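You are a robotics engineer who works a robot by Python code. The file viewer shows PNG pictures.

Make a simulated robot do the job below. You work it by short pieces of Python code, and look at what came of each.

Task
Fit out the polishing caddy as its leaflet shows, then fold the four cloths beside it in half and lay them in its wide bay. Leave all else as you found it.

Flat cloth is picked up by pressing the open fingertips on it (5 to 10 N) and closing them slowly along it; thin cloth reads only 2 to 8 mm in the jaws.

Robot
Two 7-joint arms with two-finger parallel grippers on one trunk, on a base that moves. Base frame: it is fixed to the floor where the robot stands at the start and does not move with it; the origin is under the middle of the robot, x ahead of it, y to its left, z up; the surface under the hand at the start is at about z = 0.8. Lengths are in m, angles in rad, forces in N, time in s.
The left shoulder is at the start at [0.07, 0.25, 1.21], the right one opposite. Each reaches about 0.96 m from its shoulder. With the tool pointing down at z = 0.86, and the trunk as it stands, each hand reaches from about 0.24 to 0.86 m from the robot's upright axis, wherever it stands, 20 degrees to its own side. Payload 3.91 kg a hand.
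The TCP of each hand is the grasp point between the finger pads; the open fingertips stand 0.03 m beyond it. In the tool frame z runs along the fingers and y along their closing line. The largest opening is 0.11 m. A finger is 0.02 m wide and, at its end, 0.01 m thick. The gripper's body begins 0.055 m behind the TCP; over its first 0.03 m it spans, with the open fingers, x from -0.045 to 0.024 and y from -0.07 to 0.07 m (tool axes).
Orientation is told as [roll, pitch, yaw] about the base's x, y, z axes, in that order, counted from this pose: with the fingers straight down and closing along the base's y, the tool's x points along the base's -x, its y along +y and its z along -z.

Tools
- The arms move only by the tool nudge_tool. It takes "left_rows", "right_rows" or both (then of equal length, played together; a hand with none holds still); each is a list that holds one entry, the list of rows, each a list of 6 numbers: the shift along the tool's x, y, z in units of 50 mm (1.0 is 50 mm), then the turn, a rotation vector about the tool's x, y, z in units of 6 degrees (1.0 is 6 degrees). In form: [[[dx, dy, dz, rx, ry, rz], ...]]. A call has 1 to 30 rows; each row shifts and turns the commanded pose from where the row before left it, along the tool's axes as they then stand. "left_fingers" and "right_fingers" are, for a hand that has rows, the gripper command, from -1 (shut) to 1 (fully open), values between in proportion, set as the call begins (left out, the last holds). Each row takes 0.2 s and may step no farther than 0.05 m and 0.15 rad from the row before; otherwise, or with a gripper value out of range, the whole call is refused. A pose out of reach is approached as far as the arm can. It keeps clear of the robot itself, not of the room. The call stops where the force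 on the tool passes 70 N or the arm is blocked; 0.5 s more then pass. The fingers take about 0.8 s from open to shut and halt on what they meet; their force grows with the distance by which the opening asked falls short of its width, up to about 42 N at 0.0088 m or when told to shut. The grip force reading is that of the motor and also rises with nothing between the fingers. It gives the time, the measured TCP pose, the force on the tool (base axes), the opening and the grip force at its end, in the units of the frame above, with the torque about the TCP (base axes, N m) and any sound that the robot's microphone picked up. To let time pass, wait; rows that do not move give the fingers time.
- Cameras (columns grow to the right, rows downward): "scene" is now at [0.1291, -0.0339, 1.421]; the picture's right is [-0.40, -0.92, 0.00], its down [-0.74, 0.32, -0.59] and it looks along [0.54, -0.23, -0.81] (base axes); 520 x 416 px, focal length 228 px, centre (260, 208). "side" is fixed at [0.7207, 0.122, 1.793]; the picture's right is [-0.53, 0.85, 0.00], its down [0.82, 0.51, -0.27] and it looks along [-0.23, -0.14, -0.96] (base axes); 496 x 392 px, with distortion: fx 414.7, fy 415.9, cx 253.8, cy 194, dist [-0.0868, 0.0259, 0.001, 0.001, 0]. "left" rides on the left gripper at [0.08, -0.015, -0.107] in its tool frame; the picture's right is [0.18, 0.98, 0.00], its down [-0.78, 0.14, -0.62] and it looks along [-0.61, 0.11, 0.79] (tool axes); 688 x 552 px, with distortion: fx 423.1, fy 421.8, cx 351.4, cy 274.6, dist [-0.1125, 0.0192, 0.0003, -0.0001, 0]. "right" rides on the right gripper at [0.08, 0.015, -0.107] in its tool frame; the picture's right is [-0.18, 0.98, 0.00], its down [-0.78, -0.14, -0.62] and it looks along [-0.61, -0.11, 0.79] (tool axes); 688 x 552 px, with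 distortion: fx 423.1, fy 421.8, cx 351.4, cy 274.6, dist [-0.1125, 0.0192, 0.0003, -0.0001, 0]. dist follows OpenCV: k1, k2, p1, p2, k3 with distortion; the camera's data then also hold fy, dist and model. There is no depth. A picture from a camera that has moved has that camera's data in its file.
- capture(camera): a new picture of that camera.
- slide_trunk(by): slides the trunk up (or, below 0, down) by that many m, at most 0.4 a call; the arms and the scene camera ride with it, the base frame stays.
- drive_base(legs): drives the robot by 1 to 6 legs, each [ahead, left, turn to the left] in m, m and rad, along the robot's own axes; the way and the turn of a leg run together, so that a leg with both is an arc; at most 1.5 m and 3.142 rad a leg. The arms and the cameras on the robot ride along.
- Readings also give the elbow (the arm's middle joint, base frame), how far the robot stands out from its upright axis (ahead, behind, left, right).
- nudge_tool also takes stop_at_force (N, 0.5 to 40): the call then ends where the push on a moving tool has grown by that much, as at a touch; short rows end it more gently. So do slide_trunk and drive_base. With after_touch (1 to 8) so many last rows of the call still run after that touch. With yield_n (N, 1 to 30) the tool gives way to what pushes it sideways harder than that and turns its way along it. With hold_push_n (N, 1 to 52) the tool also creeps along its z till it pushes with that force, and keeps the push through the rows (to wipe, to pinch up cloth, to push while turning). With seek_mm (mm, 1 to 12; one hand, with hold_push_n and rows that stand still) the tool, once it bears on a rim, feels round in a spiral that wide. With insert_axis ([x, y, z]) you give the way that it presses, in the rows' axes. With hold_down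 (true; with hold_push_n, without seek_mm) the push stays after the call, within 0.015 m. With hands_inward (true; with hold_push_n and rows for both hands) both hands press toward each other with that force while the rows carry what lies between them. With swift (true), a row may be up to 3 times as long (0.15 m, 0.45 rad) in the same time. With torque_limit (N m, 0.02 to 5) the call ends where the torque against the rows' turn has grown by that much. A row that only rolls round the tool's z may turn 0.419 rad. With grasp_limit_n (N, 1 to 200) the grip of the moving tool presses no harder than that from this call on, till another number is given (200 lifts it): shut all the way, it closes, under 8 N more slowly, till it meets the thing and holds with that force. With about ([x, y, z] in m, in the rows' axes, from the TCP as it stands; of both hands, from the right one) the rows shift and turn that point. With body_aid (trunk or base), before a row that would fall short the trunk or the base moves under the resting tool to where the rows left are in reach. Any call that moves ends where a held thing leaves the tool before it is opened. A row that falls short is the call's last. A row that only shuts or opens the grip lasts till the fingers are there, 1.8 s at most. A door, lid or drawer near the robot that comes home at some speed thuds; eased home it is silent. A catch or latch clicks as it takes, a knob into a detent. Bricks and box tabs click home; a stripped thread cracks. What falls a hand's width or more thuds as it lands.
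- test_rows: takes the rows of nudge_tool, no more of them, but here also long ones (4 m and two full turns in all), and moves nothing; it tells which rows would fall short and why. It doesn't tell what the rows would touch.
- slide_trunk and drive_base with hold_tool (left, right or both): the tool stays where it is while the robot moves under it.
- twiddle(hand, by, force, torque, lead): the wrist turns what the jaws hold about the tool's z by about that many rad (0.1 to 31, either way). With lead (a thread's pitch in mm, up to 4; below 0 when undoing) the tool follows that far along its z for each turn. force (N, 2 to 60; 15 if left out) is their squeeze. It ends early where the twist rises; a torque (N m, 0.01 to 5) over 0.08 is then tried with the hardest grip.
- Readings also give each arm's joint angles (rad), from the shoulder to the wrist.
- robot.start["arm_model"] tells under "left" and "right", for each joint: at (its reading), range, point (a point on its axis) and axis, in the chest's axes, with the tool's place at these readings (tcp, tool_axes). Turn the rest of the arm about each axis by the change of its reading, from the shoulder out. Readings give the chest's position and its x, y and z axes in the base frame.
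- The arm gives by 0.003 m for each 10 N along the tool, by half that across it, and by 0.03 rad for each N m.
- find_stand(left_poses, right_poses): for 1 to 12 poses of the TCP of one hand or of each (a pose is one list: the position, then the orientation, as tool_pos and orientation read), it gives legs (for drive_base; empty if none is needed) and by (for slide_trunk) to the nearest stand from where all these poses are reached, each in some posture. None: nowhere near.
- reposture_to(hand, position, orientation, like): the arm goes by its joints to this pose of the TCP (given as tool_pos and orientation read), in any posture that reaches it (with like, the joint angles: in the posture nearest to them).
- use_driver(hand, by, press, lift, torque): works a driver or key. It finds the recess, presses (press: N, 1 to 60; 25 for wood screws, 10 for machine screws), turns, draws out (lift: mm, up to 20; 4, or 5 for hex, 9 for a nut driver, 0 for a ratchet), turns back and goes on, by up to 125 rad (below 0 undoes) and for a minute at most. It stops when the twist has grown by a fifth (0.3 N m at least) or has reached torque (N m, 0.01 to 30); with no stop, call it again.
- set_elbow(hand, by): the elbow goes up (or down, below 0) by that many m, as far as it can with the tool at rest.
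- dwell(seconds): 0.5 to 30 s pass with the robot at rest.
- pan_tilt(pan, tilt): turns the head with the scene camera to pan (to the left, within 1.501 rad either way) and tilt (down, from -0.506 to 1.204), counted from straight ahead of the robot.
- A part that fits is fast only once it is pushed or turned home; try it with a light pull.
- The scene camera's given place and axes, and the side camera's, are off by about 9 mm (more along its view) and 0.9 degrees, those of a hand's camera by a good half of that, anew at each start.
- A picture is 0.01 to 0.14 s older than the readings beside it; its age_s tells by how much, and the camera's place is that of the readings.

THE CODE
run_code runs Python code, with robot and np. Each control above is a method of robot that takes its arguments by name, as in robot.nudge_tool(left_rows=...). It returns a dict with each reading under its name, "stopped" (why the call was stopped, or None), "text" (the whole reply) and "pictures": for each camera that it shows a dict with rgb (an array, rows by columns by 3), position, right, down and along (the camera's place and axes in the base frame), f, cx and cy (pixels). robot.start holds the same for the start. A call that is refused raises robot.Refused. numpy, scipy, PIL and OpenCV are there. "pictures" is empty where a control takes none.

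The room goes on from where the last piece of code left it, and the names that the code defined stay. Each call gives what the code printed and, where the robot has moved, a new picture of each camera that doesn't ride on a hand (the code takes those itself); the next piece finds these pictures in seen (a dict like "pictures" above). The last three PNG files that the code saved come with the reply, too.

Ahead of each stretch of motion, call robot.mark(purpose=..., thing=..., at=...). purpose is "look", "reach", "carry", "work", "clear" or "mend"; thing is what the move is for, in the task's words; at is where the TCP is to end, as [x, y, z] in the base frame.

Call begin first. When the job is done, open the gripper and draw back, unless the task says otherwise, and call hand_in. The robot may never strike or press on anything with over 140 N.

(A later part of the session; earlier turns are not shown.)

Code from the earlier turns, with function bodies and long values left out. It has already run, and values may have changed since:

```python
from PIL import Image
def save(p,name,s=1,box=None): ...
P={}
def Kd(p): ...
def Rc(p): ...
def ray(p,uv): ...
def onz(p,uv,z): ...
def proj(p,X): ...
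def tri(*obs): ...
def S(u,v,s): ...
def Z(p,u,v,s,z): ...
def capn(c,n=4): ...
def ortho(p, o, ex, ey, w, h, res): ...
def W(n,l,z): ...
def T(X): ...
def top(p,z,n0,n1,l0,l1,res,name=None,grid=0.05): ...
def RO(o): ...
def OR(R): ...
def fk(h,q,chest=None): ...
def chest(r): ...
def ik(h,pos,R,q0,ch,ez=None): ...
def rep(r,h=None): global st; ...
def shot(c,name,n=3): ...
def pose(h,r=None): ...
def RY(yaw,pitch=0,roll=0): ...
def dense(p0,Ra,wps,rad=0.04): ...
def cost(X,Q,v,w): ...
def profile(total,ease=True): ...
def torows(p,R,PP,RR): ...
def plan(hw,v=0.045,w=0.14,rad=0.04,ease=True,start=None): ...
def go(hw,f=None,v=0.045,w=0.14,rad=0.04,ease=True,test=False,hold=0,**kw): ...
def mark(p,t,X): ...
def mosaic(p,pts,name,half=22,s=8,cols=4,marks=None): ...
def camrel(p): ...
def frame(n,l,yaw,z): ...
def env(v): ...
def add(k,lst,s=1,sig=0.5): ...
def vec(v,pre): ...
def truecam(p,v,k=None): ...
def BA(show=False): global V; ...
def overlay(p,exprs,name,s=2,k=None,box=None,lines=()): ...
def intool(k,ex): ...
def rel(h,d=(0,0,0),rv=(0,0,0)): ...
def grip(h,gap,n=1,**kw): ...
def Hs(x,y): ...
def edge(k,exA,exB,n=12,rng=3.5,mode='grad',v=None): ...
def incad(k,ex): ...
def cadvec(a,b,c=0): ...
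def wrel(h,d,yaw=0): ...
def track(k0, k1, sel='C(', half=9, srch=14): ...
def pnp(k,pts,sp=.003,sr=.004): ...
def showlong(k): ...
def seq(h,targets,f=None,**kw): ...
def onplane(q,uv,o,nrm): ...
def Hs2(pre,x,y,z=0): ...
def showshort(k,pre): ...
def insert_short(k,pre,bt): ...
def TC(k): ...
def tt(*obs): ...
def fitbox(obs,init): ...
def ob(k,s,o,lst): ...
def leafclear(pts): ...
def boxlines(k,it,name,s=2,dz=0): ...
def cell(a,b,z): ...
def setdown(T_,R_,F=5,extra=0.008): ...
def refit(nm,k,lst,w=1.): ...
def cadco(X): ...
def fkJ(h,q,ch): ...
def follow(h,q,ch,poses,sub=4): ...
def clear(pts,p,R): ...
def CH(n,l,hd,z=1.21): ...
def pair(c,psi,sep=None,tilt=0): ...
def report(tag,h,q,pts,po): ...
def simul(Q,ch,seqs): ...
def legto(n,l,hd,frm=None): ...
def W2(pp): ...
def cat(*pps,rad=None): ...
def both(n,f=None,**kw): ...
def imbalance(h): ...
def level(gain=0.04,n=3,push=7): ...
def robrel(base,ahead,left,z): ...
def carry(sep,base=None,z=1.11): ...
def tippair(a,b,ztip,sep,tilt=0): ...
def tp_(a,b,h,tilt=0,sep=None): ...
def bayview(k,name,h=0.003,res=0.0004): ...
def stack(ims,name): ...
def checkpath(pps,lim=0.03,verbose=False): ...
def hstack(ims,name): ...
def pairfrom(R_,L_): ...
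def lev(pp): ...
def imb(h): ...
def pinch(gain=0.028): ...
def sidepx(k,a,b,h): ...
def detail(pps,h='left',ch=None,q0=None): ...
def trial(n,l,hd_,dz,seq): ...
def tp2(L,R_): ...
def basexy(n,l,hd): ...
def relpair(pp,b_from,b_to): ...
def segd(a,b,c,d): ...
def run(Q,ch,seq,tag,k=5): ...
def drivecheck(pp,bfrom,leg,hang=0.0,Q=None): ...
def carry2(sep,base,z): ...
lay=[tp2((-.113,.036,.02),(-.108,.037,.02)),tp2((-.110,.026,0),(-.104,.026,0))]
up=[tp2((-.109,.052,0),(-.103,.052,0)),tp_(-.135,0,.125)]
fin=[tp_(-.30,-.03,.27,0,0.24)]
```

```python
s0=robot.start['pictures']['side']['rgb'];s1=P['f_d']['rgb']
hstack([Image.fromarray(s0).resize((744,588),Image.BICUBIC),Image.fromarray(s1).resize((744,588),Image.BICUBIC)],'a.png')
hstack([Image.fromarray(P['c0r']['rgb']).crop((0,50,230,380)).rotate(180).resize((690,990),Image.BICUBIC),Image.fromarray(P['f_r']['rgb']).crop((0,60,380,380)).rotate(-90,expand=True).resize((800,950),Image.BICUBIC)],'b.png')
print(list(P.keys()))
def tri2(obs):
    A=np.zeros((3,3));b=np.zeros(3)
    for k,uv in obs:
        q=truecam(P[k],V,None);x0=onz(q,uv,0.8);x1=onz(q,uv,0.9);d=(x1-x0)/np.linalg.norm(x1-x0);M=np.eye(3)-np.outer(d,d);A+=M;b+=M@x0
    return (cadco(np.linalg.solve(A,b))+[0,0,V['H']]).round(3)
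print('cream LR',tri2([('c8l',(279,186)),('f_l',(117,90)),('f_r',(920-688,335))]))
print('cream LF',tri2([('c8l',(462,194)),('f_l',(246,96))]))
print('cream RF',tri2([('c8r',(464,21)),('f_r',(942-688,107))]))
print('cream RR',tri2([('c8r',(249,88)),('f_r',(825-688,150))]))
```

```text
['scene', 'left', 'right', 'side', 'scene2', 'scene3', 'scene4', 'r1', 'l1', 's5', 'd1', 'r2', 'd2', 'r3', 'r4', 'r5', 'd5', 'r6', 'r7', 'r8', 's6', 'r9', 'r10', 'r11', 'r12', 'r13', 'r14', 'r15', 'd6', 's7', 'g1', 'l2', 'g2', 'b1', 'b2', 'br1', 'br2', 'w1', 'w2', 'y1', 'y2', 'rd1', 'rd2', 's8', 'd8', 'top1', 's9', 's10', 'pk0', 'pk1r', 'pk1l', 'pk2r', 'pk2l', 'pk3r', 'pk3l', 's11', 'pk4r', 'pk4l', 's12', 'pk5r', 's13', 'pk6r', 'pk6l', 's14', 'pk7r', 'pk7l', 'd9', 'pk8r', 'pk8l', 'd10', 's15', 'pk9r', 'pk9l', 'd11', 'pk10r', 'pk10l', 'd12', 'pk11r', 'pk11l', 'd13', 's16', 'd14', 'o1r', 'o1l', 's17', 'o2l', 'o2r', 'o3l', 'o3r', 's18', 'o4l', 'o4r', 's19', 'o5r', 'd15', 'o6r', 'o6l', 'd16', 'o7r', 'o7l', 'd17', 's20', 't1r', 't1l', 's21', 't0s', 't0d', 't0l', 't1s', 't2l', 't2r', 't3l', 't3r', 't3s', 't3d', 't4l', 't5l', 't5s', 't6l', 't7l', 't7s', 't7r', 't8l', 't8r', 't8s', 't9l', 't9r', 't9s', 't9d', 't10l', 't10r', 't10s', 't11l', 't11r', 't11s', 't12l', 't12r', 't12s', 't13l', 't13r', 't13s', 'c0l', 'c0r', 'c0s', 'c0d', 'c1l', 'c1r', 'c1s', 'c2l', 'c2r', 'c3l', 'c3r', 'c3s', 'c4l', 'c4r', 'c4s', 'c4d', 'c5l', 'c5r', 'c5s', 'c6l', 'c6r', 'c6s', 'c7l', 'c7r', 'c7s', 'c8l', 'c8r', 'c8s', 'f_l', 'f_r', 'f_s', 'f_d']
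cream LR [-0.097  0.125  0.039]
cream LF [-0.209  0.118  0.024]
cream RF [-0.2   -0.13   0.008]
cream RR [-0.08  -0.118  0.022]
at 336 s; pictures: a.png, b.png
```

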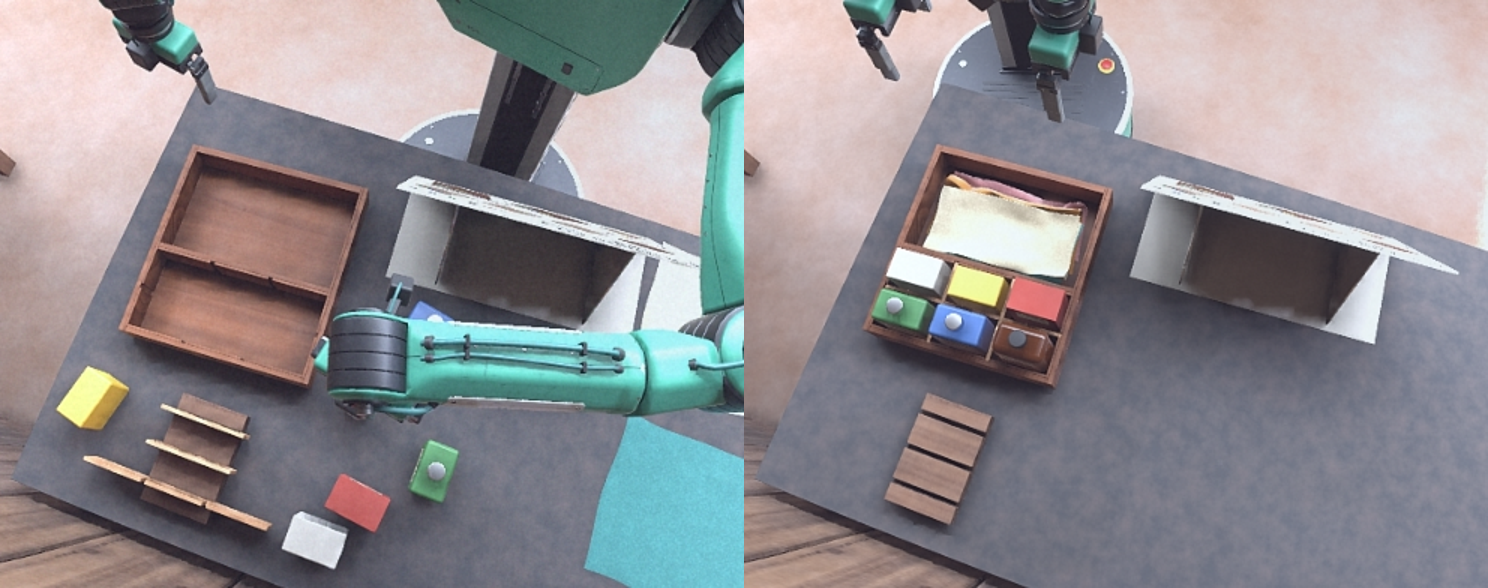

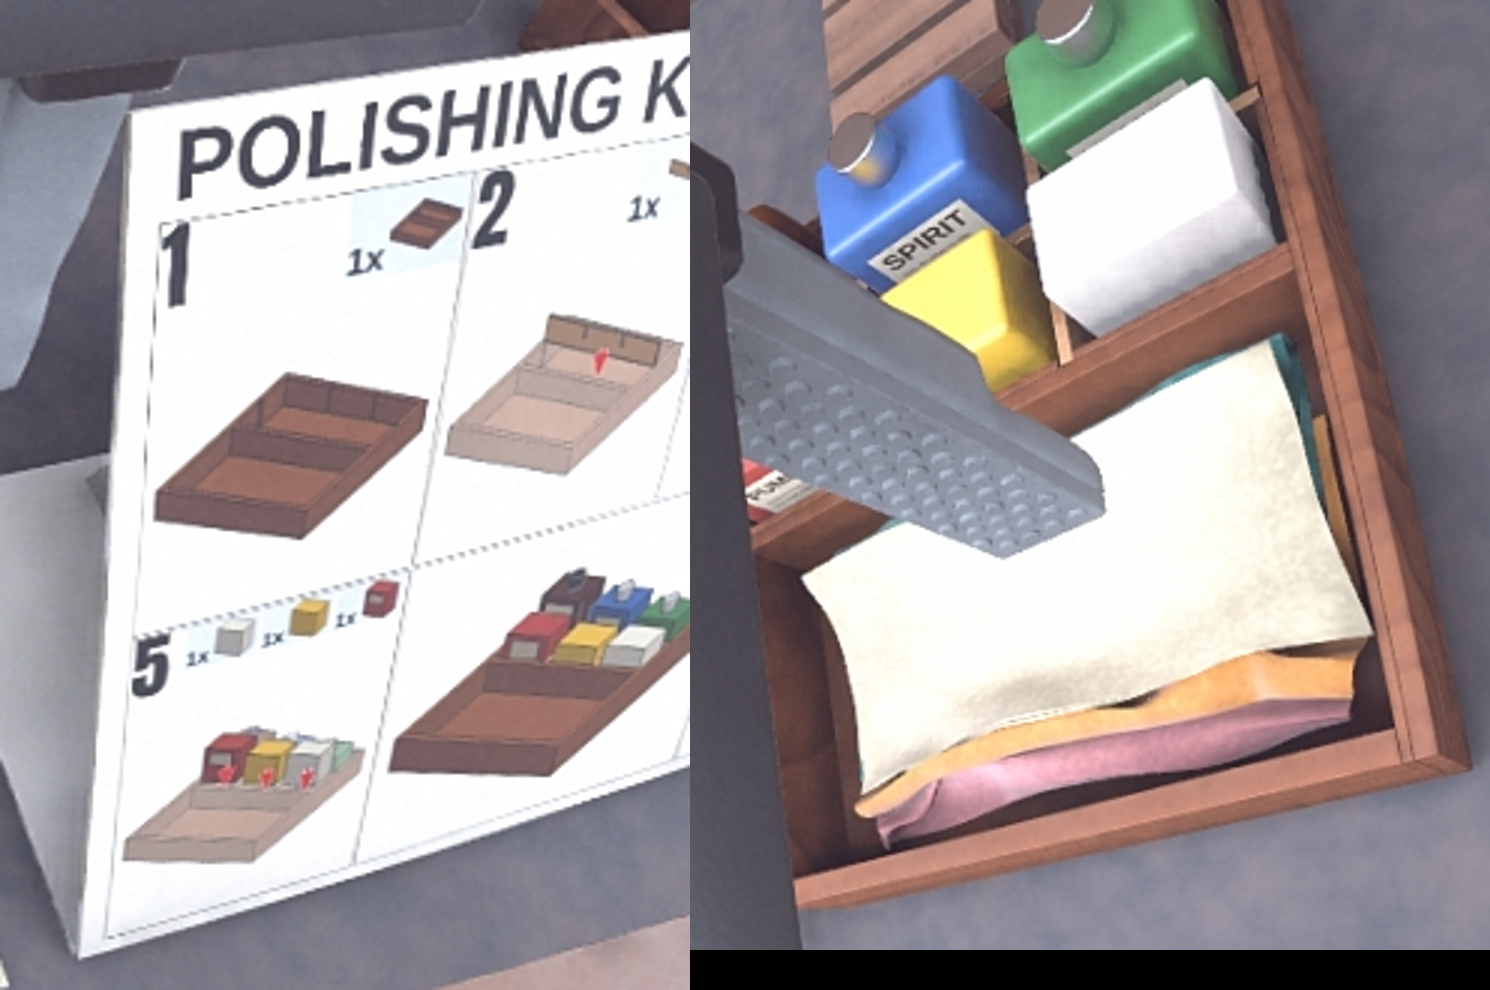

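Request:
hand_in()

```text
Handed in.
```

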